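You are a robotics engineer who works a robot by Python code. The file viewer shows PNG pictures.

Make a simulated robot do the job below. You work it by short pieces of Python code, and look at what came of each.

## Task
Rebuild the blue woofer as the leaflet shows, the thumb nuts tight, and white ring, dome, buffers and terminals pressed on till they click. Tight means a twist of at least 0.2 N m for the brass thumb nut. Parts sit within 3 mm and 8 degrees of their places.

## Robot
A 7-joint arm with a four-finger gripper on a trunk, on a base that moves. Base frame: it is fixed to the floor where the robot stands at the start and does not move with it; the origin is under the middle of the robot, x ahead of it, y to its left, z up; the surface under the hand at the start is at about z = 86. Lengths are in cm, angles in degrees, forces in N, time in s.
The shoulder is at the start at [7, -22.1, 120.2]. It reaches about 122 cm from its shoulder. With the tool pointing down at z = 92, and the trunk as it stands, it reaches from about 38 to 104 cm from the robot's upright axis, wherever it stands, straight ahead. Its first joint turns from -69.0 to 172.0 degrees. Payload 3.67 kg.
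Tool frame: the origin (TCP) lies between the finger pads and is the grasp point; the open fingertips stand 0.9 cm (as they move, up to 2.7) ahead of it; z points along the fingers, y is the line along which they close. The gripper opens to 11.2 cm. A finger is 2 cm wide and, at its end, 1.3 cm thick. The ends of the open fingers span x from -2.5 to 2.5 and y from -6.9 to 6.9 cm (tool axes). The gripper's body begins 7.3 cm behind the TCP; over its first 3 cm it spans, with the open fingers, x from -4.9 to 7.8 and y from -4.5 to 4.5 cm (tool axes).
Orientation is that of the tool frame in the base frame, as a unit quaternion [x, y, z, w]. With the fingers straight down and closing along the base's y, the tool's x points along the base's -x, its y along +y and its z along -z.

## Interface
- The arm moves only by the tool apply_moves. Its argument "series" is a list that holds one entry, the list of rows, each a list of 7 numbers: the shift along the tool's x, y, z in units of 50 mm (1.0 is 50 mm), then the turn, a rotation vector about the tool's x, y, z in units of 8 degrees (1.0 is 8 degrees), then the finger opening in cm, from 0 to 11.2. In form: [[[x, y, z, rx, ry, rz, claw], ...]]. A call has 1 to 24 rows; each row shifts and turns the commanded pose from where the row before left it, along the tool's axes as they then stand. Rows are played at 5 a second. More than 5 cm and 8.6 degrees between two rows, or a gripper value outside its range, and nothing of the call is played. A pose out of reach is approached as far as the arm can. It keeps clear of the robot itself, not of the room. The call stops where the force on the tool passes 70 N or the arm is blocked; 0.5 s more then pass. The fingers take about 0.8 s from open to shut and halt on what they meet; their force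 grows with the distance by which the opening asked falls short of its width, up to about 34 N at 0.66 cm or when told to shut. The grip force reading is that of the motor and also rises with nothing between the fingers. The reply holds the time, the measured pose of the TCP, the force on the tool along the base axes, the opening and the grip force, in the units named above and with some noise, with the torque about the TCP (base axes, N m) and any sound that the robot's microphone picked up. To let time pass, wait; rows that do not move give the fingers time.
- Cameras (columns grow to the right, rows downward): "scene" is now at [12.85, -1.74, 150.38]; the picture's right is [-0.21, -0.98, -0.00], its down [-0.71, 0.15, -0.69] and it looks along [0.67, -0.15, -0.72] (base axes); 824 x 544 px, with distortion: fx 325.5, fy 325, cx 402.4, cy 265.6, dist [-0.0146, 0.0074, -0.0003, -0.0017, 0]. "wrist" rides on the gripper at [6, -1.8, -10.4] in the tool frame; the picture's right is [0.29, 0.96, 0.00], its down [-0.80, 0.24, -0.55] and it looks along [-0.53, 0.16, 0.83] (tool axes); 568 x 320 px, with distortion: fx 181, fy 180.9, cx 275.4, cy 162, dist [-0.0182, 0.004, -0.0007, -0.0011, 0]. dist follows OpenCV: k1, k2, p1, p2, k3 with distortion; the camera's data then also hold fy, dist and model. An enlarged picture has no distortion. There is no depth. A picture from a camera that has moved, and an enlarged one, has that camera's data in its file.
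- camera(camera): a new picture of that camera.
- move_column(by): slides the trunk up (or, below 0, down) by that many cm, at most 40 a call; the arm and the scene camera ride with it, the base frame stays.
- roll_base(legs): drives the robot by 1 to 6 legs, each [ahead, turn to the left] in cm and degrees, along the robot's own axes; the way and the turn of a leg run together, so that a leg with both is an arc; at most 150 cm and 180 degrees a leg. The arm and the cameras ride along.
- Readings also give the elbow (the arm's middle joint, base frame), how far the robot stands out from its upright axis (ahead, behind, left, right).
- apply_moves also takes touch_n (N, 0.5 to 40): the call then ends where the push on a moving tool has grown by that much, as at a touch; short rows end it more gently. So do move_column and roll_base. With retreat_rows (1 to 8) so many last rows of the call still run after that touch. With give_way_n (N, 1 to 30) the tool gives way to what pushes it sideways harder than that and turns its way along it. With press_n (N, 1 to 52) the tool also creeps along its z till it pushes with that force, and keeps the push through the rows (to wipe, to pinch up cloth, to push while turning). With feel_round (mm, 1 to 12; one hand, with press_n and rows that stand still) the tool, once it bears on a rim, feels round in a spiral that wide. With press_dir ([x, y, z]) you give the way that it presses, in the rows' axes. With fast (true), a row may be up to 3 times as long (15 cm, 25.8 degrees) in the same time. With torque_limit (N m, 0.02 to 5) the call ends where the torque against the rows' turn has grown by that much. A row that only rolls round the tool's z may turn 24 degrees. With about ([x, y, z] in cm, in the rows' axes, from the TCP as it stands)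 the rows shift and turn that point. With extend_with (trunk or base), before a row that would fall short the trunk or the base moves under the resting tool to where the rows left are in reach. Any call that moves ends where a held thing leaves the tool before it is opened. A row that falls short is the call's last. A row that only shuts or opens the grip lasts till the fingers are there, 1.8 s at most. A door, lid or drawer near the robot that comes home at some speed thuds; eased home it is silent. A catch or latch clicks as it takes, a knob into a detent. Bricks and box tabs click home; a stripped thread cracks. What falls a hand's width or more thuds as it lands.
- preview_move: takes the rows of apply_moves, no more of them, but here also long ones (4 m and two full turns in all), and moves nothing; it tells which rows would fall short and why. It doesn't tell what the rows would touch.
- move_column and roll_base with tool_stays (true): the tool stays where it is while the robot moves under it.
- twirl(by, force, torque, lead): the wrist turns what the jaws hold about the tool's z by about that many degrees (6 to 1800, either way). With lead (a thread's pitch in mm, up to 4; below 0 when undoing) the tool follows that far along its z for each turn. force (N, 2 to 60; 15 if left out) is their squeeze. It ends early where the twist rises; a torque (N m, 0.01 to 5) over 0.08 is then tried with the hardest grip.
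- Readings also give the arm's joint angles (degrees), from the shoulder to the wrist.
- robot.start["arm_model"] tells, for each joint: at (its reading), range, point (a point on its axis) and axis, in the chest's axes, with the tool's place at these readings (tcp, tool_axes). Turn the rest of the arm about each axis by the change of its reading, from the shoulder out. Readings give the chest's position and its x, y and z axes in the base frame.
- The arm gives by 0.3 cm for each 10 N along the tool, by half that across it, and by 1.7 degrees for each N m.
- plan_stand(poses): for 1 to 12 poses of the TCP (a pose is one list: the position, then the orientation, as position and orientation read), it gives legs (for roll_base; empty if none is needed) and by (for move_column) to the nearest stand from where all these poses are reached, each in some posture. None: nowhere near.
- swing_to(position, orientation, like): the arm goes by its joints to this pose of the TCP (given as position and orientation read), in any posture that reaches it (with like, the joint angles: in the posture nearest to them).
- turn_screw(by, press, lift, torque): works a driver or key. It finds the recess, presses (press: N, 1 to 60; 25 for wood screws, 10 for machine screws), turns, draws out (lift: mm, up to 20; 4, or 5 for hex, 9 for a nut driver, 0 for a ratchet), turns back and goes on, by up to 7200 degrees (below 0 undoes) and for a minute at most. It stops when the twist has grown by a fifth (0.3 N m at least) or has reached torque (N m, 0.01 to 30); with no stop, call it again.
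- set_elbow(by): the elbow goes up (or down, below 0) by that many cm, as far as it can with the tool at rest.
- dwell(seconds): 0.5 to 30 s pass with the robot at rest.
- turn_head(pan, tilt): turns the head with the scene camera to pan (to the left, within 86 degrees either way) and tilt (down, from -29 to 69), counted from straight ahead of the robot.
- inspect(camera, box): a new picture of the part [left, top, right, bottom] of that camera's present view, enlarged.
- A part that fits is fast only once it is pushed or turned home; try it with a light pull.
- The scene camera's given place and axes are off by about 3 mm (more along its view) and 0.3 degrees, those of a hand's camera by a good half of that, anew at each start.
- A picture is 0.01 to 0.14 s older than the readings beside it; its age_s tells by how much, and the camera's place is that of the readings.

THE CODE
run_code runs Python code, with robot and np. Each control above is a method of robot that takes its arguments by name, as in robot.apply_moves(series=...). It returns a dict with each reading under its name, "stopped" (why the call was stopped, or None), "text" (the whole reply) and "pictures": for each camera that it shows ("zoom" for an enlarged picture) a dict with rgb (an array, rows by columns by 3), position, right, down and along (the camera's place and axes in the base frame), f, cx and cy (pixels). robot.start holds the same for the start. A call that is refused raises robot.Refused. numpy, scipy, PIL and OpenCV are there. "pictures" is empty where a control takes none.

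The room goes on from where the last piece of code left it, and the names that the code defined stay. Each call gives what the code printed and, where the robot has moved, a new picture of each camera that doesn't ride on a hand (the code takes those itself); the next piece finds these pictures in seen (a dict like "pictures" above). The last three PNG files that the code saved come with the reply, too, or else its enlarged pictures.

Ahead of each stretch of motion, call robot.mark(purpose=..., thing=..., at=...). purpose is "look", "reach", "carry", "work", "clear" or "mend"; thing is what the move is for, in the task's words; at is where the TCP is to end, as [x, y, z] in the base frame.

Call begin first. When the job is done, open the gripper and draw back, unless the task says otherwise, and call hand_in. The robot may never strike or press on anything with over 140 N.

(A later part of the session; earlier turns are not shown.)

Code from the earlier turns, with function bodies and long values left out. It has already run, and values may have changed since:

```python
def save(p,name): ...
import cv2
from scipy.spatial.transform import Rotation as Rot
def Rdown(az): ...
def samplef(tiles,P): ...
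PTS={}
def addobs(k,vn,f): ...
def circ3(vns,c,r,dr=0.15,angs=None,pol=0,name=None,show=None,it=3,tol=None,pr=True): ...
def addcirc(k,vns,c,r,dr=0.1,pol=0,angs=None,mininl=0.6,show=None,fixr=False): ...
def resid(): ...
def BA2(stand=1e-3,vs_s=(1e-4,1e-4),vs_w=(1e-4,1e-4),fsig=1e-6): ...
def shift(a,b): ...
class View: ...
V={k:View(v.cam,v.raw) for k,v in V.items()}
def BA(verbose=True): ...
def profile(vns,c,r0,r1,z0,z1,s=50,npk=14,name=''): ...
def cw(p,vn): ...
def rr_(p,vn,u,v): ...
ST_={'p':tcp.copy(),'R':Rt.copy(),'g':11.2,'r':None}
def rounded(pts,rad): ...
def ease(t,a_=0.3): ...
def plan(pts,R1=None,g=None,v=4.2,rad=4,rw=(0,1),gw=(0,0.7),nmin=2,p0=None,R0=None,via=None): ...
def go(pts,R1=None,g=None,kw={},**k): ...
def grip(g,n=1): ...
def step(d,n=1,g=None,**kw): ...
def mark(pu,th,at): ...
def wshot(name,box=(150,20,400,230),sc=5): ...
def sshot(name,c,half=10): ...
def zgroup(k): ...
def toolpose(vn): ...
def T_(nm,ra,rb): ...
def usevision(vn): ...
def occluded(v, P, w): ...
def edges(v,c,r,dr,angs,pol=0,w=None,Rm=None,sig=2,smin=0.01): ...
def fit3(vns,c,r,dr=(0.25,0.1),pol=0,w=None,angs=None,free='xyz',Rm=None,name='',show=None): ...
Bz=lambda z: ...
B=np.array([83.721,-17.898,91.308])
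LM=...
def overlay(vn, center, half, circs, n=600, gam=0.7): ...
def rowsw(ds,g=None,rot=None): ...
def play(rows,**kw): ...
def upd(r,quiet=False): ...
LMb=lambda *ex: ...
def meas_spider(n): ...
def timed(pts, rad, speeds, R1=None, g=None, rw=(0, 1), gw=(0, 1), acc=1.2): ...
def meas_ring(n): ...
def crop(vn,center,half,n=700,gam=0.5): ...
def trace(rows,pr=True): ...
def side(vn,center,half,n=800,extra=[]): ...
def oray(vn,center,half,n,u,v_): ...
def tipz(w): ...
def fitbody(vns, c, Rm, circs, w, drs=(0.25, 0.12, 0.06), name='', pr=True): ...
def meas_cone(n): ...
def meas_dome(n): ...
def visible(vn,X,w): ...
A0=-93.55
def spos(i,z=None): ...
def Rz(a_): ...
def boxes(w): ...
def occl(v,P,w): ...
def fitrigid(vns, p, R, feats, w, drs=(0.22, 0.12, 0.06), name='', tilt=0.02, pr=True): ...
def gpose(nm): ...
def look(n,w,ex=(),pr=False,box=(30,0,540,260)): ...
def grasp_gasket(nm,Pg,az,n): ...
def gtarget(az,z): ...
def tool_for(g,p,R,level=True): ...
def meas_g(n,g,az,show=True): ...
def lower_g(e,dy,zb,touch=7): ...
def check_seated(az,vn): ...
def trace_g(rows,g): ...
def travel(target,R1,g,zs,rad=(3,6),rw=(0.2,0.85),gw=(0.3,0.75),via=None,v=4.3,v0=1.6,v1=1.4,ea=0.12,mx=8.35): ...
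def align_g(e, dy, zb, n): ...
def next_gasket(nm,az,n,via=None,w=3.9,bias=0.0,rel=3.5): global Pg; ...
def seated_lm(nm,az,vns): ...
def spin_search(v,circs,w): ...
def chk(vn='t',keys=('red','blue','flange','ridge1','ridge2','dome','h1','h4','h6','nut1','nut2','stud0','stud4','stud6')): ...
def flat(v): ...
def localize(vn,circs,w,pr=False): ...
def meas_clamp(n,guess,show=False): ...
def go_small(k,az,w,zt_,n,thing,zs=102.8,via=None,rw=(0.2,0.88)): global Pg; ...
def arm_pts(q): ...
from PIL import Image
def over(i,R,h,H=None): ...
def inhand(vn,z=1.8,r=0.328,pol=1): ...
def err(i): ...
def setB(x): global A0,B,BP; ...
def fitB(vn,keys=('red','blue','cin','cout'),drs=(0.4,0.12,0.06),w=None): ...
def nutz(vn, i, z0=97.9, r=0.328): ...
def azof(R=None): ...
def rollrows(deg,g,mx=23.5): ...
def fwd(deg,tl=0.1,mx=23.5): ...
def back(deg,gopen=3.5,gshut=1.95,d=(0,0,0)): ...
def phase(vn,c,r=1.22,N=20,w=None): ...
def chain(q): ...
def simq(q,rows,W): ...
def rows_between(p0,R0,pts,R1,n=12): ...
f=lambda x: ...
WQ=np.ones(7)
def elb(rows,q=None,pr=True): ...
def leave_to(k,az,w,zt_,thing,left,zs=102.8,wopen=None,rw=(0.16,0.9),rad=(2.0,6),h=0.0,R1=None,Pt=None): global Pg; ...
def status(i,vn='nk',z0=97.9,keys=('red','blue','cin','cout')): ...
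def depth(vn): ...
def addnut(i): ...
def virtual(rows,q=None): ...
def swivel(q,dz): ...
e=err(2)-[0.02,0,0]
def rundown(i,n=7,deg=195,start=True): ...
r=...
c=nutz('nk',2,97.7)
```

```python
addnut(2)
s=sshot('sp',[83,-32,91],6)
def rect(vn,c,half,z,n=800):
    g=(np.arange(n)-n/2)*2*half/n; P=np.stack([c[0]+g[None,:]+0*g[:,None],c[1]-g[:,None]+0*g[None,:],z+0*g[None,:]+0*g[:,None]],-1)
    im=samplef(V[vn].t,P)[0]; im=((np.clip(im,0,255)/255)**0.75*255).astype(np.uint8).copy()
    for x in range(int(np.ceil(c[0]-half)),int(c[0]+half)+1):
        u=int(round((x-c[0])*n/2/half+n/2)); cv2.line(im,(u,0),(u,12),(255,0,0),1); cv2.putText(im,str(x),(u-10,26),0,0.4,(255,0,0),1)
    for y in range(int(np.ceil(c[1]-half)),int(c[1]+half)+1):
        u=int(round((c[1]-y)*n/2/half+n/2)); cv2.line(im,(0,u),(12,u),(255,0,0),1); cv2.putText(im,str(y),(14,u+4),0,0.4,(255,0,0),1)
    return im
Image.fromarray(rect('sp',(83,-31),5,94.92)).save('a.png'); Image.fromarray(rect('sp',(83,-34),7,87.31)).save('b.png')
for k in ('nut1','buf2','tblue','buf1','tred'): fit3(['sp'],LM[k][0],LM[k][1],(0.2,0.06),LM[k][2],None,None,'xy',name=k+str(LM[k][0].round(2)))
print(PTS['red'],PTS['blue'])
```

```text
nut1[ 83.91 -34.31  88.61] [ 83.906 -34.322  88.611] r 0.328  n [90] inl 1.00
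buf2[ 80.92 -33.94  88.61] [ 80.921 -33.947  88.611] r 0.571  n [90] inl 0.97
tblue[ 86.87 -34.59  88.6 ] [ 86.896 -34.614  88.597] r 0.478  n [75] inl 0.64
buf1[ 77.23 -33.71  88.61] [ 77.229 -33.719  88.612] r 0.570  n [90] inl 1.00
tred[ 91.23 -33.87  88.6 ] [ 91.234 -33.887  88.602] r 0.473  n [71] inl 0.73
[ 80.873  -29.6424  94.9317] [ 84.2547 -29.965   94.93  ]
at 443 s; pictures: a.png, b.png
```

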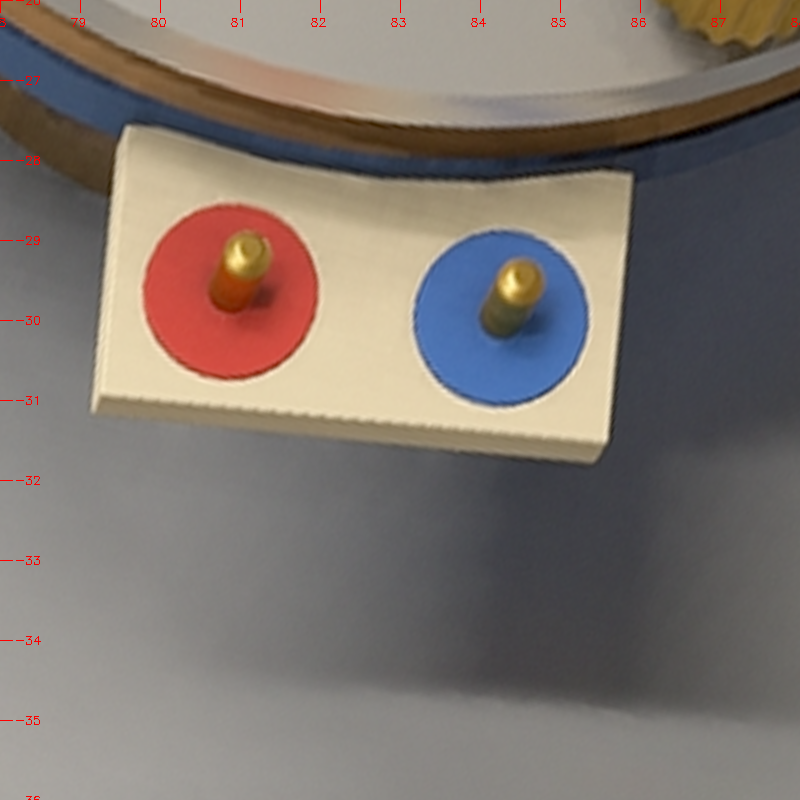

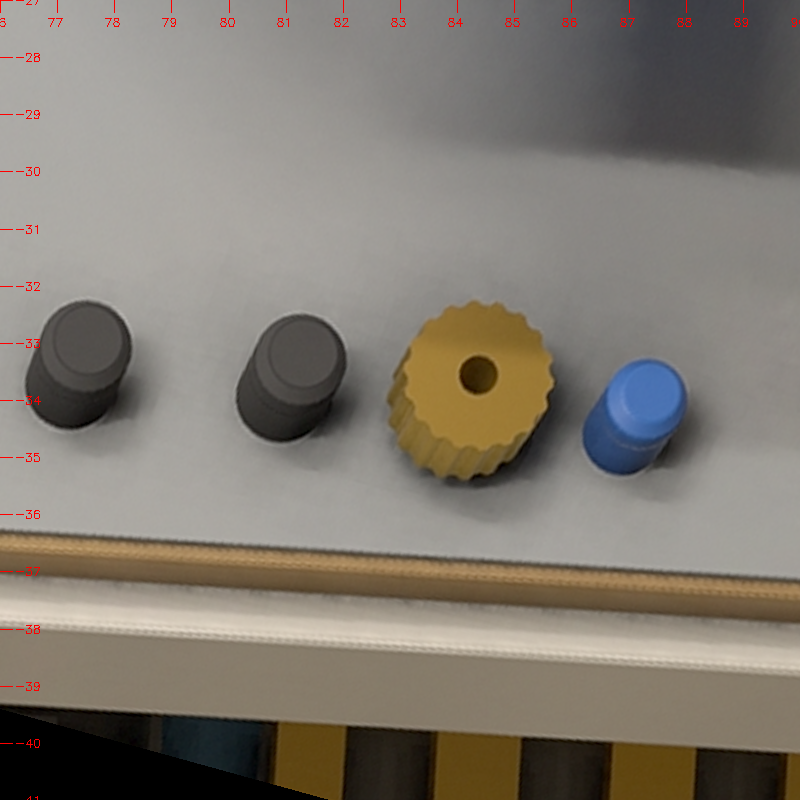

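```python
def gcloud(w):
    t=tipz(w); P=[]; xs=np.r_[np.linspace(-2.5,-0.5,7),np.linspace(0.5,2.5,7)]; yk=w/2+1.33
    prof=[(w/2,t-h) for h in np.linspace(0,3.9,14)]+[(w/2+y,t) for y in (0.3,0.6,0.95)]+[(w/2+1.2,t-0.1)]+[(w/2+1.3,t-h) for h in np.linspace(0.3,1.5,5)]+[(w/2+1.3+0.4*(h-1.5)/2.5,t-h) for h in np.linspace(1.8,4.2,9)]
    prof+=[(yk+0.8*np.cos(a),t-4.95+0.8*np.sin(a)) for a in np.linspace(-1.2,1.4,9)]+[(yk+(2.8-yk)*f+0.8,t-4.95-(t+3.05)*f*0+(-8-(t-4.95))*f) for f in np.linspace(0,1,20)]
    for s in (1,-1): P+=[(x,s*y,z) for x in xs for y,z in prof]
    P+=[(x,y,-7.3) for x in np.linspace(-4.9,7.8,14) for y in np.linspace(-4.5,4.5,10)]
    return np.array(P)
def sdcyl(P,c,r,z0,z1):
    a=np.linalg.norm(P[:,:2]-np.array(c)[:2],axis=1)-r; b=np.maximum(P[:,2]-z1,z0-P[:,2]); return np.minimum(np.maximum(a,b),0)+np.hypot(np.maximum(a,0),np.maximum(b,0))
def sdbox(P,c,Rb,h):
    q=abs((P-c)@Rb)-h; return np.minimum(q.max(1),0)+np.linalg.norm(np.maximum(q,0),axis=1)
ON={}   # things put on the woofer: name -> (post index, r, top z)
def obstacles():
    O={}; Rb=Rz(A0+90); mid=0.5*(PTS['red']+PTS['blue'])
    O['plate']=lambda P:sdbox(P,np.r_[mid[:2],94.76]+Rb@[0,0.1,0],Rb,np.array([3.21,1.52,0.16]))
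    O['ring']=lambda P:sdcyl(P,B,10.42,94.3,96.41); O['tray']=lambda P:sdbox(P,np.array([84,-16.75,86.3]),Rz(-3.55),np.array([60,20,1.01]))
    O['bench']=lambda P:sdbox(P,np.array([139.3,-70.4,80]),np.eye(3),np.array([30,30,11]))
    for i in range(8):
        if i%2==0: O['post%d'%i]=(lambda P,i=i:sdcyl(P,spos(i),1.3 if 'n%d'%i in LM else 0.3,96.4,97.7))
        else: O['post%d'%i]=(lambda P,i=i:sdcyl(P,spos(i),0.8 if i in ON else 0.3,96.4,97.75 if i in ON else 97.1))
    for k in ('red','blue'): O[k]=(lambda P,k=k:sdcyl(P,PTS[k],0.7 if k in ON else 0.3,94.9,96.25 if k in ON else 95.75))
    for k,r in (('nut1',1.3),('buf1',0.8),('buf2',0.8),('buf3',0.8),('buf4',0.8),('tblue',0.7),('tred',0.7)):
        if k in LM: O[k]=(lambda P,k=k,r=r:sdcyl(P,LM[k][0],r,87.3,88.61))
    return O
def clear(rows,lim=1.2,ex=()):
    p,R,w=ST_['p'].copy(),ST_['R'].copy(),max(ST_['g'],ST_['r']['grip_width']); O=obstacles(); best={}
    for n,q in enumerate(rows):
        for f in (0.33,0.67,1.0):
            pp=p+R@np.array(q[:3])*5*f; RR=R@Rot.from_rotvec(np.radians(np.array(q[3:6])*8*f)).as_matrix(); ww=max(q[6],HW); P=pp+gcloud(ww)@RR.T
            for k,fn in O.items():
                d=fn(P).min()
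                if k not in ex and d<best.get(k,(lim,))[0]: best[k]=(round(float(d),2),n)
        p,R=pp,RR
    print('rows',len(rows),'clearances',best); return best
HW=0
for k in ('nut1','buf2','buf1','tred'):
    c,_,_=fit3(['sp'],LM[k][0],LM[k][1],(0.06,),LM[k][2],None,None,'xy'); 
def Rlean(az,n,th):
    # tool pointing down, its top leaning by th toward the level direction n
    n=np.r_[n[:2],0]/np.linalg.norm(n[:2]); return Rot.from_rotvec(np.cross([0,0,1.],n)*np.radians(th)).as_matrix()@Rdown(az)
NO=Rz(A0)@[1.,0,0]; print('outward',NO)
RL=Rlean(A0-90,NO,10.5); up=-RL[:,2]; Pax=np.r_[PTS['nut1'][:2],88.25]; Pg=Pax+up*((87.93-88.25)/up[2]+tipz(3.1)); print(Pg,up)
Ph=Pg+1.35*up+0.25*NO; p=ST_['p']
ST_['g']=3.3
rows=timed([[p[0],p[1],102.9],Pg+up*(102.9-Pg[2])/up[2]+1.0*NO,Ph],[2.0,5],[(0,1.6),(6,4.0),(-10,3.6),(-0.01,1.0)],RL,3.1,rw=(0.15,0.75),gw=(0.3,0.6))
clear(rows); Q,E=elb(rows); sav=dict(ST_); q=virtual(rows); clear(plan([Pg],RL,3.1,v=0.4)); ST_.update(sav)
```

```text
[ 83.906 -34.322  88.611] r 0.328  n [90] inl 1.00
 [ 80.921 -33.948  88.611] r 0.571  n [90] inl 0.97
 [ 77.23  -33.72   88.612] r 0.570  n [90] inl 0.97
 [ 91.237 -33.885  88.602] r 0.473  n [73] inl 0.79
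outward [-0.095  -0.9955  0.    ]
[ 83.8729 -34.7183  90.4466] [-0.0173 -0.1814  0.9833]
rows 22 clearances {'ring': (0.44, 0), 'post2': (0.39, 1), 'plate': (0.65, 21), 'nut1': (0.81, 21), 'buf2': (0.98, 21), 'tblue': (1.05, 21)}
elbow max x [111. -49. 153.] end [ 79. -45. 161.] q [146.  -5.  -0. 142. -25.   8. 120.] J2 min -5
elbow max x [111. -49. 153.] end [ 79. -45. 161.] q [146.  -5.  -0. 142. -25.   8. 120.] J2 min -5
rows 5 clearances {'plate': (0.4, 4), 'nut1': (0.22, 2), 'buf2': (0.61, 2), 'tblue': (0.78, 2), 'tray': (0.16, 4)}
at 443 s; pictures: none, as the robot has not moved
```

```python
q=virtual(rows); r2=plan([Pg],RL,3.1,v=1.2); Q2=simq(q,r2,WQ); ST_.update(sav); print(Q.round(0)[::2]); print(Q2.round(1))
rr=[[float(x) for x in r_] for r_ in rows+r2]; print(len(rr))
print(robot.preview_move(series=[rr[:24]])['text'])
```

```text
elbow max x [111. -49. 153.] end [ 79. -45. 161.] q [146.  -5.  -0. 142. -25.   8. 120.] J2 min -5
[[140.  33.  20. 110. -54. -49.  35.]
 [142.  33.  20. 110. -53. -51.  34.]
 [146.  32.  18. 115. -52. -48.  43.]
 [151.  29.  13. 123. -50. -41.  61.]
 [155.  23.   9. 130. -48. -32.  78.]
 [159.  16.   6. 137. -43. -22.  93.]
 [161.   8.   4. 143. -37. -13. 106.]
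 [157.  -0.   2. 145. -29.  -2. 117.]
 [152.  -3.   1. 144. -25.   3. 120.]
 [149.  -4.   0. 143. -25.   6. 120.]
 [146.  -5.   0. 143. -25.   8. 120.]]
[[144.8  -5.4  -0.3 142.  -24.4   8.6 120.2]
 [143.8  -5.7  -0.4 141.5 -24.3   9.3 120.2]]
24
would fall short: row 14 (row 14: joint 4 at its end (1 is at the shoulder); short by 1.3 cm and 5.0 degrees; another posture of the arm reaches the last pose; with extend_with the robot looks for a place from which the rows are in reach)
at 443 s; pictures: scene
```

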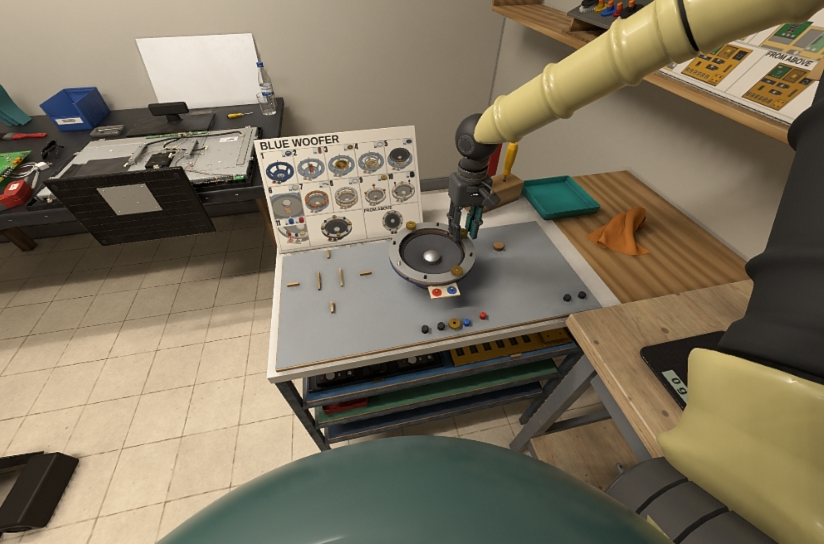

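```python
def timed2(pts,rad,speeds,Rf,g=None,gw=(0,1),acc=1.2,mx=8.4):
    p0,g0=ST_['p'],ST_['g']; g=g0 if g is None else g
    cv=rounded([p0]+list(pts),rad); sl=np.r_[0,np.cumsum(np.linalg.norm(np.diff(cv,axis=0),axis=1))]; L=sl[-1]
    s=np.linspace(0,L,2000); ks=[(a_ if a_>=0 else L+a_,b_) for a_,b_ in speeds]; vv=np.interp(s,[k[0] for k in ks],[k[1] for k in ks])
    vv=np.minimum(vv,np.sqrt(2*acc*np.minimum(s,L-s))+0.05); t=np.r_[0,np.cumsum(np.diff(s)/(0.5*(vv[1:]+vv[:-1])))]
    for n in range(int(np.ceil(t[-1])),100):
        tt=np.arange(n+1)/n; Rs=[Rf(x) for x in tt]; Rs[0]=ST_['R']; rv=np.array([np.degrees(Rot.from_matrix(Rs[i].T@Rs[i+1]).as_rotvec()) for i in range(n)])
        if np.linalg.norm(rv,axis=1).max()<=mx: break
    si=np.interp(tt*t[-1],t,s); P=np.stack([np.interp(si,sl,cv[:,k]) for k in range(3)],1); G=g0+(g-g0)*np.clip((tt-gw[0])/(gw[1]-gw[0]),0,1)
    return [list(np.r_[Rs[i].T@(P[i+1]-P[i])/5,rv[i]/8,G[i+1]]) for i in range(n)]
def ez(t,a,b): return float(ease(np.array([0,(t-a)/(b-a),1.0]),0.15)[1])
def Rpath(az1,yw,n=None,th1=0,lw=(0,1),R1=None):
    R0=ST_['R'].copy(); a0=azof(); T0=Rot.from_matrix(R0@Rdown(a0).T).as_rotvec()
    T1=np.zeros(3) if n is None else np.cross([0,0,1.],np.r_[n[:2],0]/np.linalg.norm(n[:2]))*np.radians(th1)
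    if R1 is not None: T1=Rot.from_matrix(R1@Rdown(az1).T).as_rotvec()
    return lambda t:Rot.from_rotvec(T0+(T1-T0)*ez(t,*lw)).as_matrix()@Rdown(a0+(az1-a0)*ez(t,*yw))
print([ez(x,0.2,0.8) for x in (0,0.2,0.5,0.8,1)])
top_=np.r_[(Pg+1.25*NO)[:2],102.9]
rows=timed2([[p[0],p[1],102.9],top_,Ph],[2.0,4.5],[(0,1.6),(6,4.0),(-10,3.4),(-0.01,1.0)],Rpath(A0-90,(0.14,0.75),NO,10.5,(0.58,0.95)),3.1,gw=(0.3,0.6))
clear(rows); Q,E=elb(rows); print(Q[:,3].round(0)); q=virtual(rows); r2=plan([Pg],RL,3.1,v=1.2); ST_.update(sav)
rr=[[float(x) for x in r_] for r_ in rows+r2]; print(robot.preview_move(series=[rr[:24]])['text'])
```

```text
[0.0, 0.0, 0.49999999999999994, 1.0, 1.0]
rows 22 clearances {'ring': (0.44, 0), 'post2': (0.39, 1), 'plate': (0.65, 21), 'nut1': (0.81, 21), 'buf2': (0.98, 21), 'tblue': (1.05, 21)}
elbow max x [111. -49. 153.] end [ 79. -45. 161.] q [146.  -5.  -0. 142. -24.   8. 120.] J2 min -5
[110. 110. 110. 112. 115. 118. 121. 124. 127. 130. 132. 135. 137. 139. 140. 140. 141. 141. 142. 142. 142. 142.]
elbow max x [111. -49. 153.] end [ 79. -45. 161.] q [146.  -5.  -0. 142. -24.   8. 120.] J2 min -5
every row is in reach
at 443 s; pictures: scene
```

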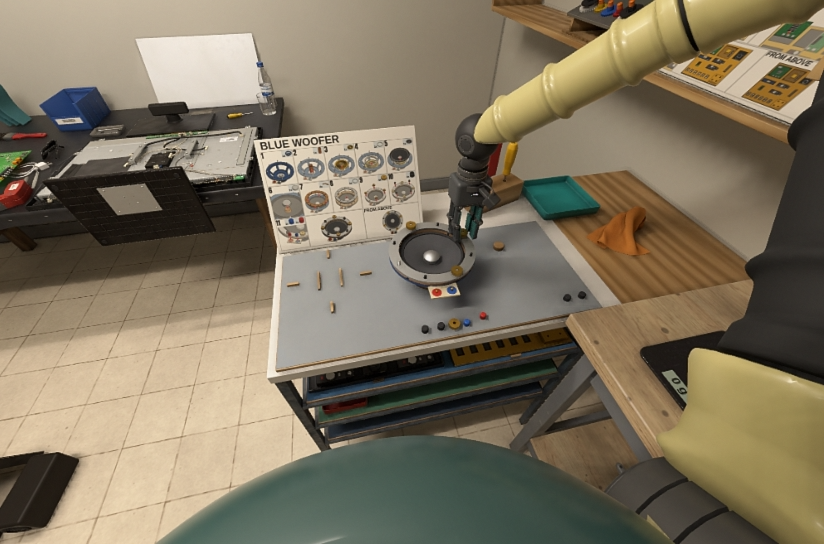

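```python
mark('clear','brass thumb nut',ST_['p']+[0,0,2.5]); mark('reach','brass thumb nut',Pg)
play(rows); print(ST_['r']['elbow'])
v=look('n1a',3.1,pr=True); print('off hover',ST_['p']-Ph,np.degrees(Rot.from_matrix(ST_['R']@RL.T).as_rotvec()).round(2))
Image.fromarray(overlay('n1a',PTS['nut1'],6,[(PTS['nut1'],0.328),LM['buf2'][:2],LM['tblue'][:2]],800)).save('a.png')
s=sshot('sp',[83,-32,93],6); Image.fromarray(overlay('sp',[83.5,-33,93],7,[],700)).save('b.png')
```

```text
t 447.9 p [83.97, -35.03, 91.79] az 174.6 z [0.019 0.182] F [0.3, 0.2, 0.2] T [-0.01, 0.03, -0.04] w 3.22 gf 0.1 q [146.0, -4.5, -0.9, 142.7, -24.6, 8.1, 119.0] ['stops so far: 1']
[79.72, -45.66, 161.16]
score 97/259 n1a dv [-0.03  0.09 -0.08  0.09 -0.05  0.  ] sd 0.004 0.017 inl 219/266 [(1.1, 24, 0.004, 0.8), (0.33, 24, 0.001, 1.0), (6.98, 20, -0.026, 0.6), (7.69, 7, -0.023, 0.6), (0.57, 24, 0.004, 1.0), (0.57, 24, 0.003, 1.0), (0.48, 21, -0.006, 1.0), (0.47, 13, 0.002, 0.9), (0.15, 24, 0.005, 0.7), (0.15, 23, 0.016, 0.5), (7.98, 37, 0.003, 0.8), (10.39, 25, -0.002, 0.8)]
vision-reading [ 0.015  0.156 -0.035] [0.07 0.03 0.04]
off hover [ 0.0587  0.2104 -0.0298] [0.08 0.01 0.05]
at 448 s; pictures: scene, a.png, b.png
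```

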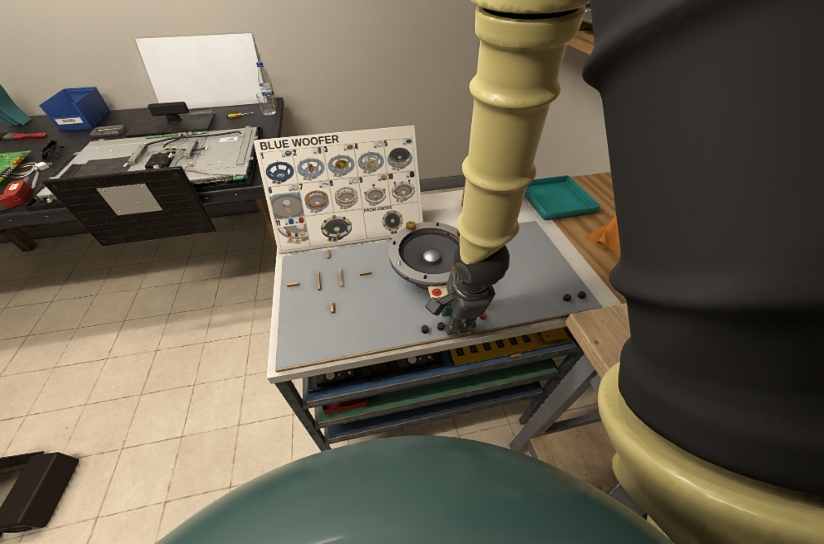

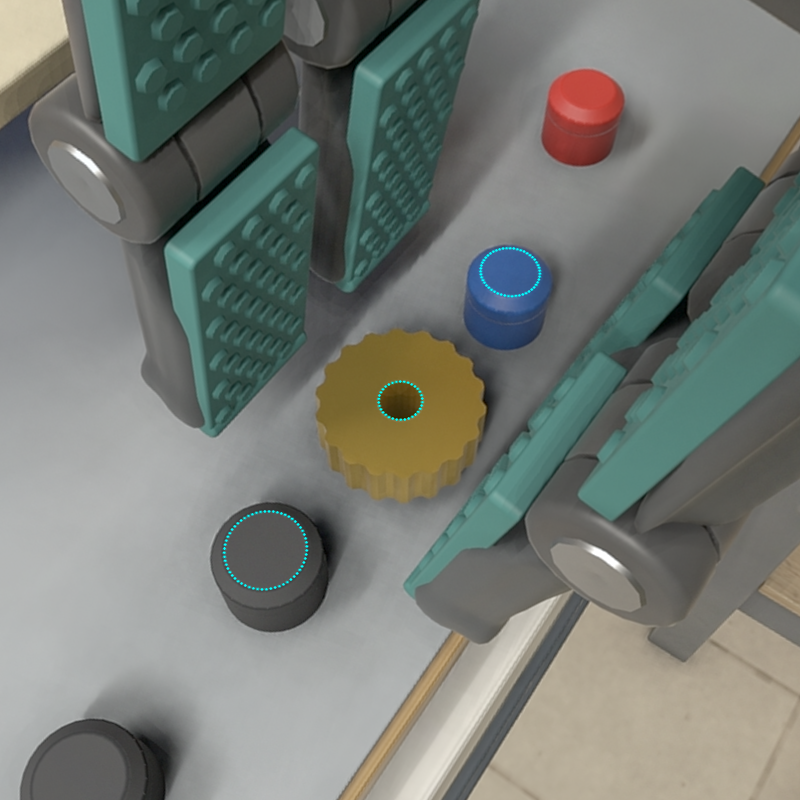

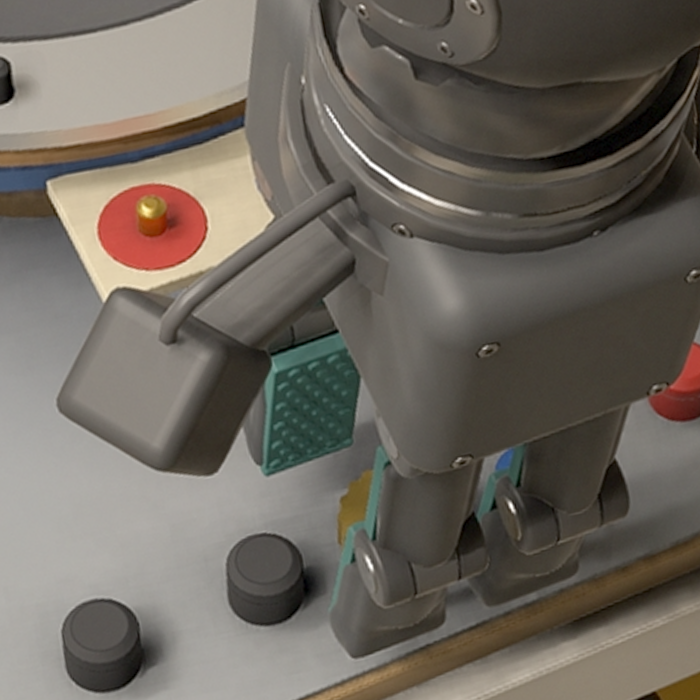

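```python
d=Pg+0.03*NO-ST_['p']; print(d)
r=play(rowsw([d*f for f in (0.2,0.28,0.25,0.17,0.1)],g=3.1),touch_n=5)
v=look('n1b',3.2); print('off',ST_['p']-Pg,np.degrees(Rot.from_matrix(ST_['R']@RL.T).as_rotvec()).round(2))
Image.fromarray(overlay('n1b',PTS['nut1'],5,[(PTS['nut1'],0.328),LM['buf2'][:2],LM['tblue'][:2]],800)).save('a.png'); save(v.full,'w.png')
```

```text
[-0.0145  0.2535 -1.2976]
t 449.4 p [83.76, -34.9, 90.49] az 174.7 z [0.016 0.181] F [-0.4, -0.2, 0.4] T [-0.02, -0.01, -0.03] w 3.22 gf 0.1 q [143.8, -5.4, -1.3, 142.2, -25.4, 9.9, 120.2] ['stops so far: 1']
score 87/202 n1b dv [0.1  0.05 0.03 0.05 0.01 0.03] sd 0.005 0.018 inl 177/229 
vision-reading [-0.001 -0.083 -0.042] [0.03 0.01 0.06]
off [-0.0372 -0.158  -0.0293] [0.08 0.03 0.14]
at 449 s; pictures: scene, a.png, w.png
```

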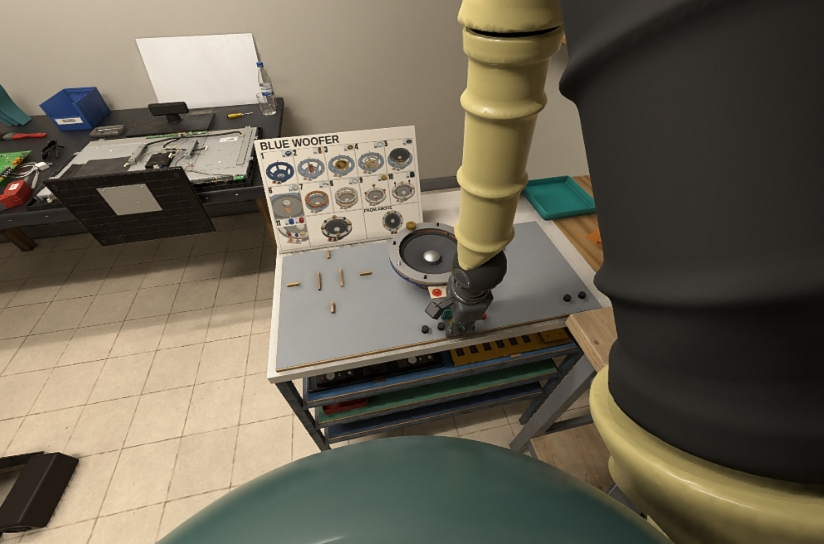

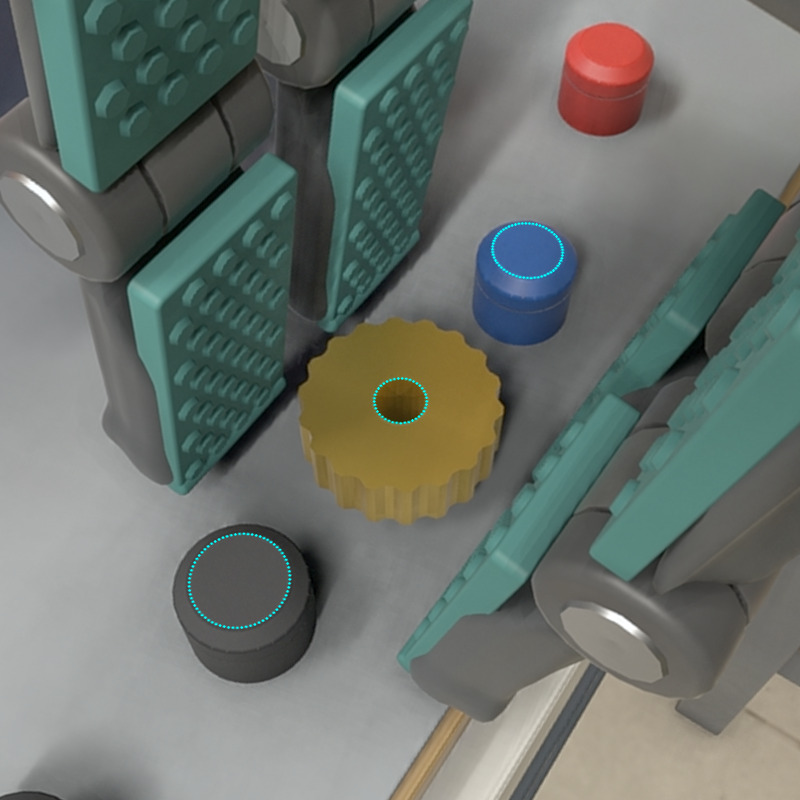

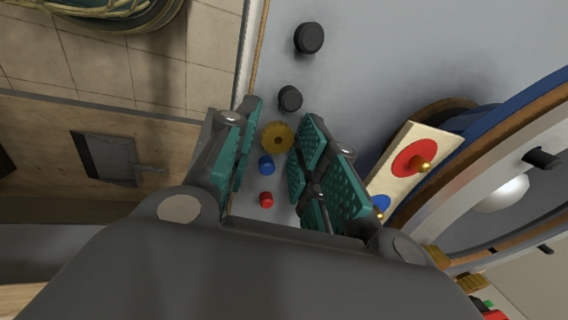

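```python
r=grip(1.75); w=r['grip_width']; LM.pop('nut1')
v=look('n1c',w); p_,R_=toolpose('n1c')
c0=np.array([PTS['nut1'][0]-0.03,PTS['nut1'][1]-0.16,88.61])
c,_,_=fit3(['n1c'],c0,0.328,(0.2,0.06),1,None,None,'xy',name='bore'); print('tool',R_.T@(c-p_))
def ring_overlay(vn,center,half,circs,n=800,gam=0.7):
    im=overlay(vn,center,half,[],n,gam); v=V[vn]; o,R=v.pose(); z=np.array(center)-o; L=np.linalg.norm(z); z/=L
    x=np.cross(z,[0,0,1.]) if abs(z[2])<0.98 else R[:,0]-z*(z@R[:,0]); x/=np.linalg.norm(x); y=np.cross(z,x)
    for c,r,ax,col in circs:
        ax=np.array(ax,float)/np.linalg.norm(ax); e1=np.cross(ax,[0,1.,0]); e1/=np.linalg.norm(e1); e2=np.cross(ax,e1)
        an=np.linspace(0,2*np.pi,max(24,int(r*n/half*0.6)),endpoint=False); X=np.array(c)+r*(np.cos(an)[:,None]*e1+np.sin(an)[:,None]*e2)-o
        for u,w_ in zip((X@x)/(X@z)*L*n/2/half+n/2,(X@y)/(X@z)*L*n/2/half+n/2): cv2.circle(im,(int(round(u*16)),int(round(w_*16))),12,col,-1,cv2.LINE_AA,4)
    return im
zz=np.array([0,0,1.]); ua=-R_[:,2]
Image.fromarray(ring_overlay('n1c',c,2.2,[(c,0.328,zz,(0,255,255)),(c,1.29,zz,(0,255,255)),(c-0.86*zz,1.29,zz,(0,255,255)),(c,1.29,ua,(255,0,0)),(c-0.86*ua,1.29,ua,(255,0,0))])).save('a.png')
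```

```text
t 449.9 p [83.86, -34.99, 90.53] az 174.7 z [0.016 0.183] F [-0.2, 0.0, 0.4] T [-0.03, 0.0, 0.04] w 2.13 gf 16.0 q [143.9, -5.3, -1.3, 142.3, -25.4, 9.9, 120.1] ['mean force: [-0.14, 0.17, 0.39]', 'stops so far: 1']
score 70/189 n1c dv [-0.14  0.05  0.    0.14  0.05 -0.05] sd 0.004 0.017 inl 157/197 
vision-reading [-0.009 -0.024  0.046] [0.01 0.01 0.  ]
bore [ 83.914 -34.558  88.61 ] r 0.328  n [90] inl 1.00
tool [-0.0467  0.0294  1.925 ]
at 450 s; pictures: scene, a.png
```

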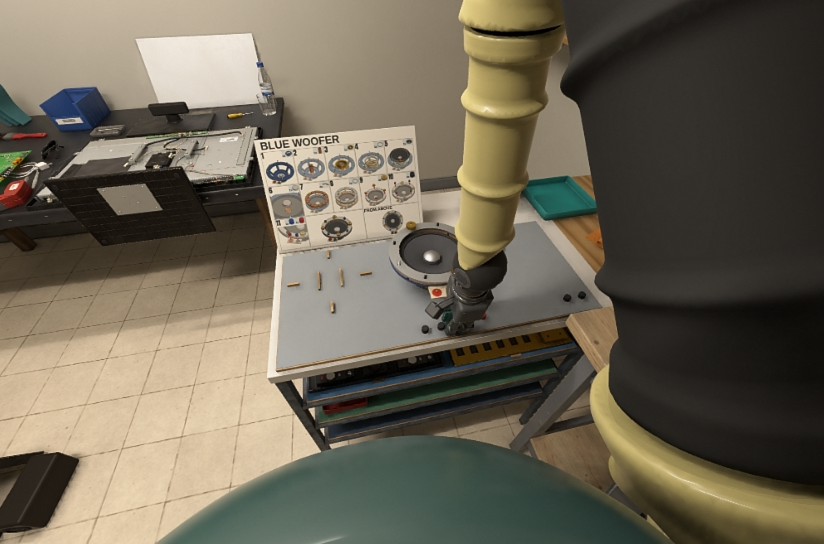

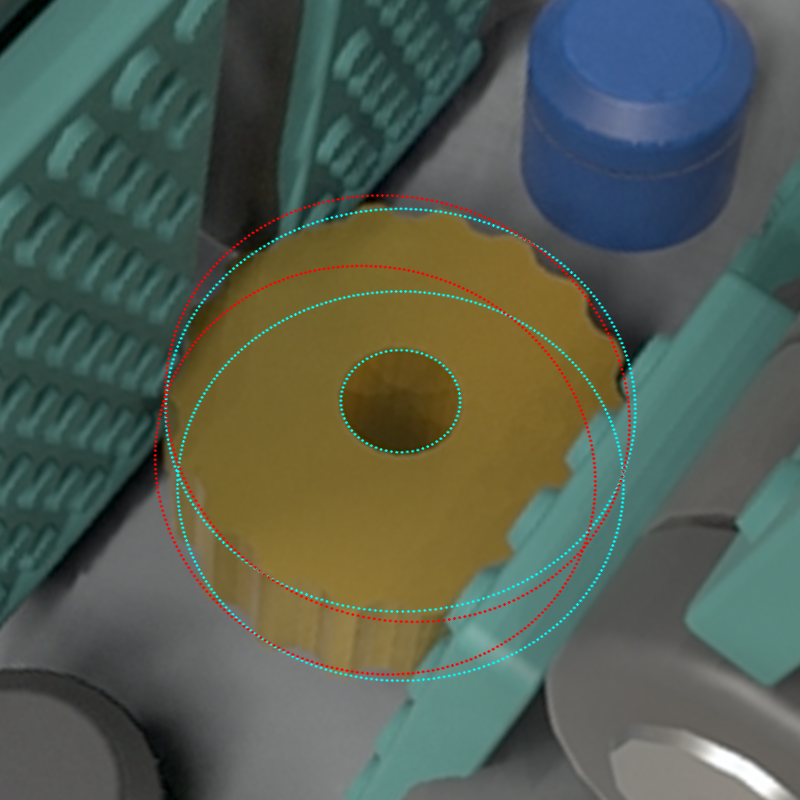

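```python
HW=2.13; p=ST_['p']; R1=Rlean(A0-90,NO,5.0); HN=np.array([-0.047,0.03,1.925])+1.3*R1.T@[0,0,-1.]
Pt=over(6,R1,0.8); mark('carry','brass thumb nut',Pt-[0,0,1.6])
rows=timed2([p+3.0*up+0.15*NO,np.r_[(p+0.9*NO)[:2],103.2],np.r_[Pt[:2],103.2],Pt],[2,4,1.4],[(0,1.2),(5,3.6),(-6,3.4),(-0.01,1.0)],Rpath(A0-90,(0,1),NO,5.0,(0.2,0.5)))
clear(rows); Q,E=elb(rows); print(Q[:,3].round(0)); trace(rows)
rr=[[float(x) for x in r_] for r_ in rows]; print(robot.preview_move(series=[rr[:24]])['text'])
```

```text
rows 12 clearances {'plate': (1.02, 0), 'tray': (0.54, 0), 'buf2': (0.06, 0), 'tblue': (0.23, 0)}
elbow max x [ 88. -56. 167.] end [ 84. -48. 163.] q [150.   1.  14. 121. -21. -26. 122.] J2 min -5
[143. 143. 144. 143. 141. 137. 133. 129. 125. 123. 121. 121.]
[ 83.8 -35.1  91.2] w 1.8 tip z 88.3 r 14.6..19.3
[ 83.8 -35.5  93. ] w 1.8 tip z 90.1 r 14.9..19.6
[ 83.8 -35.7  95.9] w 1.8 tip z 93.0 r 15.2..19.9
[ 83.8 -35.7  99.3] w 1.8 tip z 96.5 r 15.3..20.0
[ 83.1 -34.8 102.4] w 1.8 tip z 99.6 r 14.5..19.1
[ 81.5 -32.  103.2] w 1.8 tip z 100.5 r 12.0..16.6
[ 79.8 -29.2 103.2] w 1.8 tip z 100.5 r 9.2..14.6
[ 78.1 -26.3 103.2] w 1.8 tip z 100.5 r 7.0..13.1
[ 76.5 -23.7 103.2] w 1.8 tip z 100.5 r 5.8..12.4
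[ 75.4 -21.8 103.2] w 1.8 tip z 100.5 r 5.9..12.4
[ 74.8 -20.8 102.3] w 1.8 tip z 99.6 r 6.3..12.5
[ 74.8 -20.8 101.6] w 1.8 tip z 98.9 r 6.3..12.5
every row is in reach
at 450 s; pictures: scene
```

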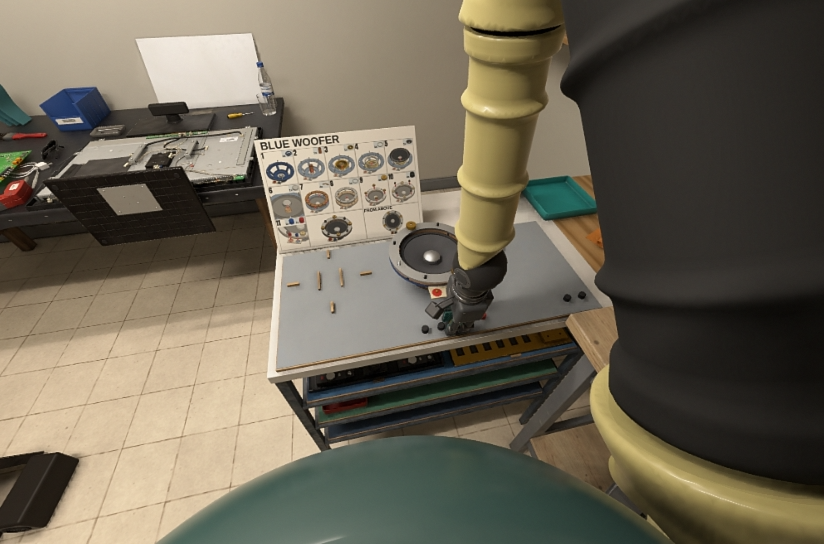

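```python
rows=timed2([p+[0,0,2.5],np.r_[(p+0.7*NO)[:2],103.2],np.r_[Pt[:2],103.2],Pt],[1.2,4,1.4],[(0,1.2),(5,3.6),(-6,3.4),(-0.01,1.0)],Rpath(A0-90,(0,1),NO,5.0,(0.2,0.5)))
b=clear(rows); Q,E=elb(rows); print(Q[:,3].round(0))
assert b.get('plate',(1,))[0]>0.5
play(rows); print(ST_['r']['elbow'])
sshot('sk',Bz(96),14); fitB('sk')
v=look('n1d',2.13,ex=('stud6',),pr=True); p_,R_=toolpose('n1d')
c,_,_=fit3(['n1d'],p_+R_@[-0.047,0.03,1.925],0.328,(0.2,0.06),1,None,None,'xy',name='bore'); print('tool',R_.T@(c-p_)); ua=-R_[:,2]
Image.fromarray(ring_overlay('n1d',c,2.0,[(c,0.328,zz,(0,255,255)),(c,1.29,zz,(0,255,255)),(c-0.86*zz,1.29,zz,(0,255,255))],900)).save('a.png')
Image.fromarray(ring_overlay('sk',c,3.0,[(c,1.29,zz,(0,255,255)),(c-0.86*zz,1.29,zz,(0,255,255)),(spos(6),0.2,zz,(255,0,0))],700)).save('b.png')
```

```text
rows 12 clearances {'plate': (0.86, 1), 'tray': (0.54, 0), 'buf2': (0.13, 0), 'tblue': (0.3, 0)}
elbow max x [ 88. -56. 167.] end [ 84. -48. 163.] q [150.   1.  14. 121. -21. -26. 122.] J2 min -5
[142. 143. 143. 143. 141. 136. 133. 129. 125. 123. 121. 121.]
t 452.7 p [74.67, -20.62, 101.57] az 174.5 z [0.008 0.09 ] F [-0.8, 0.1, -0.9] T [0.0, -0.01, 0.03] w 2.13 gf 14.8 q [149.5, 1.5, 13.9, 121.1, -21.8, -26.1, 122.6] ['stops so far: 1']
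[84.02, -48.5, 163.33]
basket [-0.028  0.014 -1.895] inl 245/273
score 20/71 n1d dv [-0.02  0.03 -0.06  0.01  0.08 -0.01] sd 0.036 0.083 inl 66/73 [(1.1, 4, -0.007, 1.0), (6.98, 5, -0.076, 0.4), (7.69, 4, -0.004, 0.8), (0.57, 24, -0.001, 1.0), (0.57, 20, -0.001, 0.9), (10.39, 14, 0.004, 1.0)]
vision-reading [ 0.017  0.125 -0.027] [0.11 0.04 0.2 ]
bore [ 74.806 -20.413  99.667] r 0.328  n [90] inl 0.96
tool [-0.0411  0.0305  1.9251]
at 453 s; pictures: scene, a.png, b.png
```

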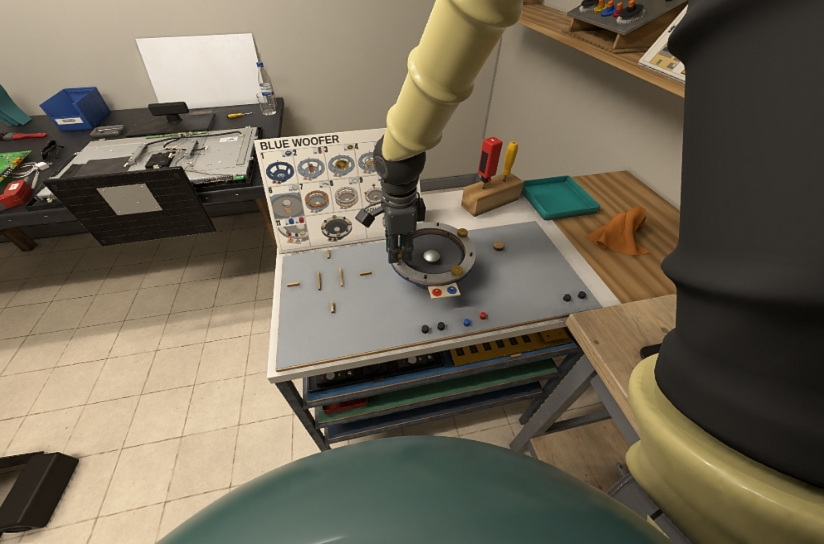

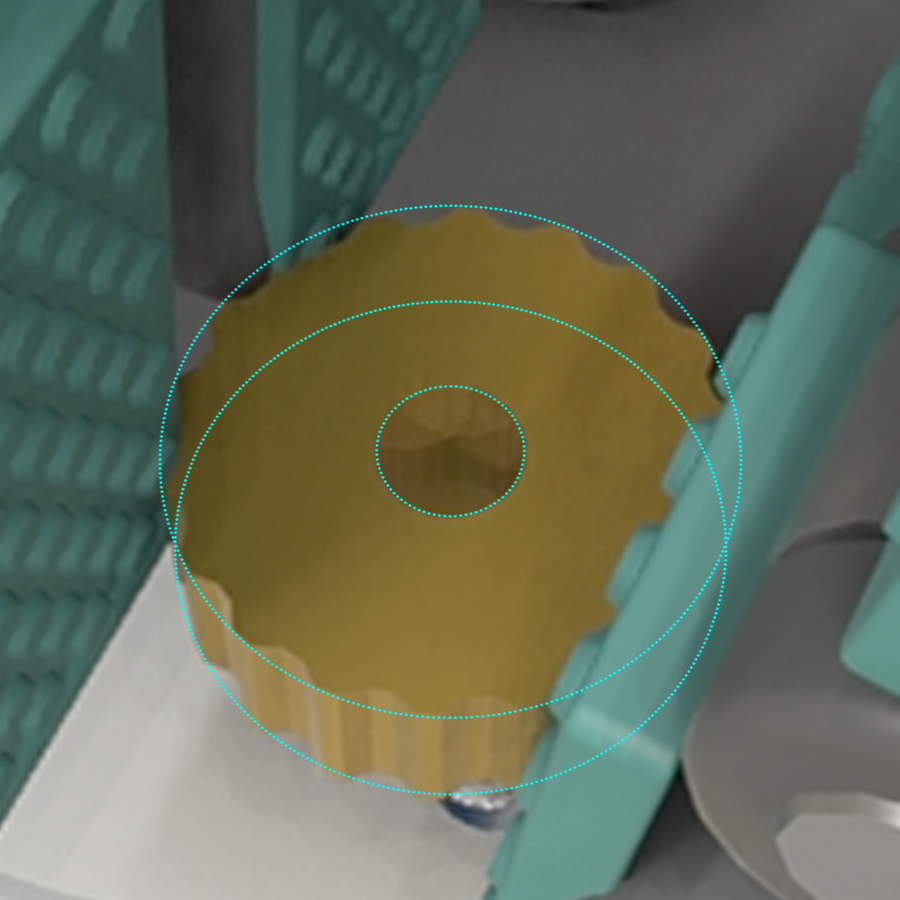

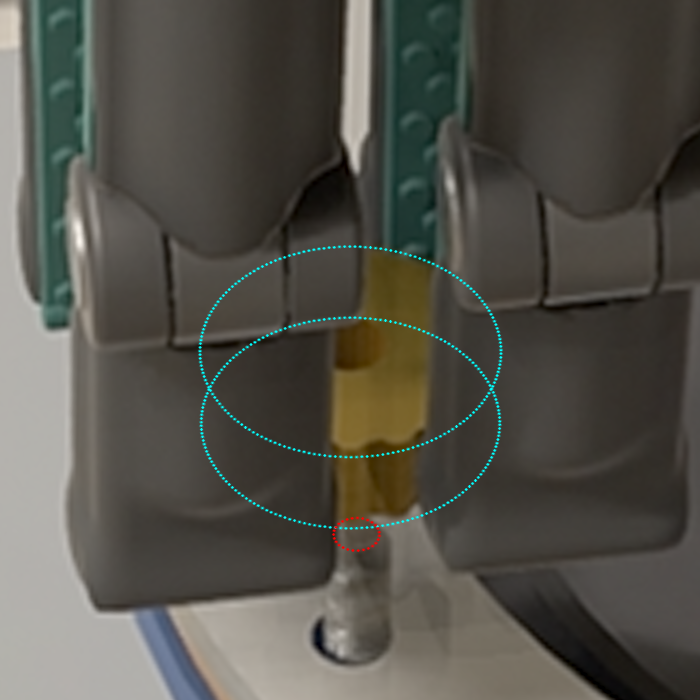

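```python
print(spos(6)); a0=np.degrees(np.arctan2(*(c-V['sk'].pose()[0])[1::-1]))
def bore2(vw,vs,c):
    a0=np.degrees(np.arctan2(*(c-V[vs].pose()[0])[1::-1]))
    cs,_,_=fit3([vs],c+[0,0.05,0.03],0.328,(0.15,0.06),1,None,a0+np.arange(-200,20,5),'xy',name='scene')
    o1,o2=V[vw].pose()[0],V[vs].pose()[0]; d1=(c-o1)/np.linalg.norm(c-o1); d2=(cs-o2)/np.linalg.norm(cs-o2)
    t=np.linalg.lstsq(np.c_[d1,-d2],o2-o1,rcond=None)[0]; X1,X2=o1+t[0]*d1,o2+t[1]*d2; print('wrist ray',X1.round(3),'scene ray',X2.round(3)); return cs,X1,X2
cs,X1,X2=bore2('n1d','sk',c)
Image.fromarray(ring_overlay('sk',c,1.5,[(cs,0.328,zz,(0,255,255))],500)).save('b.png')
Image.fromarray(ring_overlay('n1d',spos(6,96.41),1.0,[(spos(6,96.41),0.3,zz,(255,0,0))],500)).save('a.png')
for k in ('buf1','buf2','tblue','tred'): fit3(['sk'],LM[k][0],LM[k][1],(0.2,0.06),LM[k][2],None,None,'xy',name=k+str(LM[k][0].round(2)))
```

```text
[ 74.8099 -20.6093  97.61  ]
scene [ 74.77  -20.35   99.697] r 0.328  n [39] inl 0.74
wrist ray [ 74.747 -20.435  99.783] scene ray [ 74.748 -20.435  99.783]
numpy/_core/fromnumeric.py:3860: RuntimeWarning: Mean of empty slice.
  return _methods._mean(a, axis=axis, dtype=dtype,
numpy/_core/_methods.py:144: RuntimeWarning: invalid value encountered in scalar divide
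  ret = ret.dtype.type(ret / rcount)
buf1[ 77.23 -33.71  88.61] [ 77.233 -33.709  88.612] r 0.570  n [0] inl nan
buf2[ 80.92 -33.94  88.61] [ 80.924 -33.936  88.611] r 0.571  n [0] inl nan
tblue[ 86.87 -34.59  88.6 ] [ 86.873 -34.595  88.597] r 0.478  n [0] inl nan
tred[ 91.23 -33.87  88.6 ] [ 91.232 -33.872  88.602] r 0.473  n [0] inl nan
at 453 s; pictures: b.png, a.png
```

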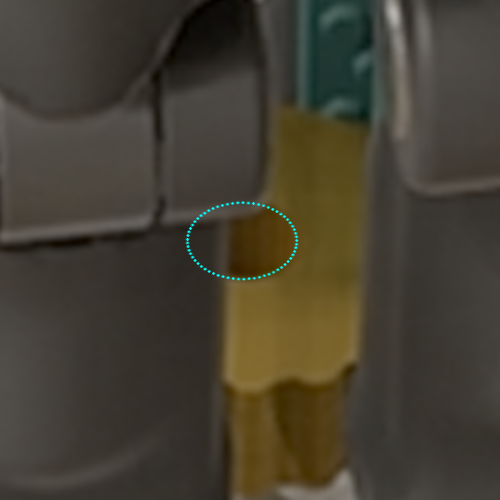

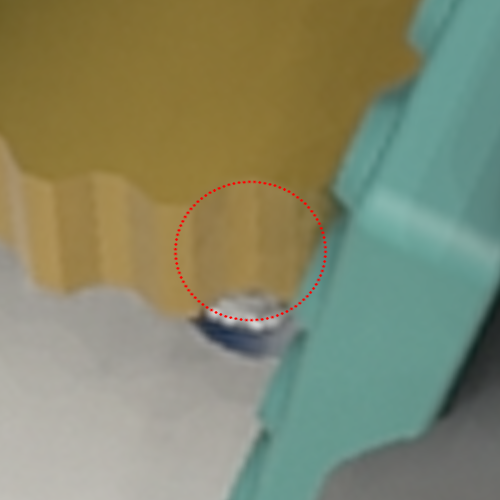

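```python
HN=ST_['R'].T@(X1-[0,0,1.3]-ST_['p']); HT=ST_['R'].T@(X1-ST_['p']); e=err(6); print(HN,HT,e)
d=np.array([-0.8*e[0],-0.8*e[1],-0.6]); play(rowsw([d*0.55,d*0.45]))
sshot('sk',Bz(96),14); v=look('n1e',2.13,ex=('stud6',)); p_,R_=toolpose('n1e')
c,_,_=fit3(['n1e'],p_+R_@HT,0.328,(0.2,0.06),1,None,None,'xy',name='bore'); cs,X1,X2=bore2('n1e','sk',c-[0,0.05,0.03]*np.array(0)); print('err',err(6),'tri',X1-[0,0,1.3]-spos(6))
Image.fromarray(ring_overlay('sk',c,2.5,[(cs,0.328,zz,(0,255,255)),(spos(6),0.2,zz,(255,0,0))],600)).save('b.png')
```

```text
[ 0.0135 -0.103   3.1025] [0.0149 0.0137 1.8077] [-0.0624  0.1742  0.8727]
t 453.3 p [74.93, -20.93, 100.98] az 174.5 z [0.008 0.088] F [-0.3, 0.5, -0.9] T [0.01, -0.02, -0.02] w 2.13 gf 15.8 q [149.2, 1.3, 13.7, 121.5, -21.9, -25.2, 122.6] ['stops so far: 1']
score 17/70 n1e dv [-0.02  0.05 -0.06  0.01  0.08 -0.13] sd 0.046 0.099 inl 65/74 
vision-reading [-0.008 -0.077 -0.02 ] [-0.06 -0.08  0.1 ]
bore [ 74.832 -20.715  99.162] r 0.328  n [89] inl 0.90
scene [ 74.869 -20.697  99.192] r 0.328  n [41] inl 0.73
wrist ray [ 74.826 -20.717  99.174] scene ray [ 74.868 -20.704  99.198]
err [ 0.0235 -0.1011  0.2517] tri [ 0.0157 -0.1079  0.2643]
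at 453 s; pictures: scene, b.png
```

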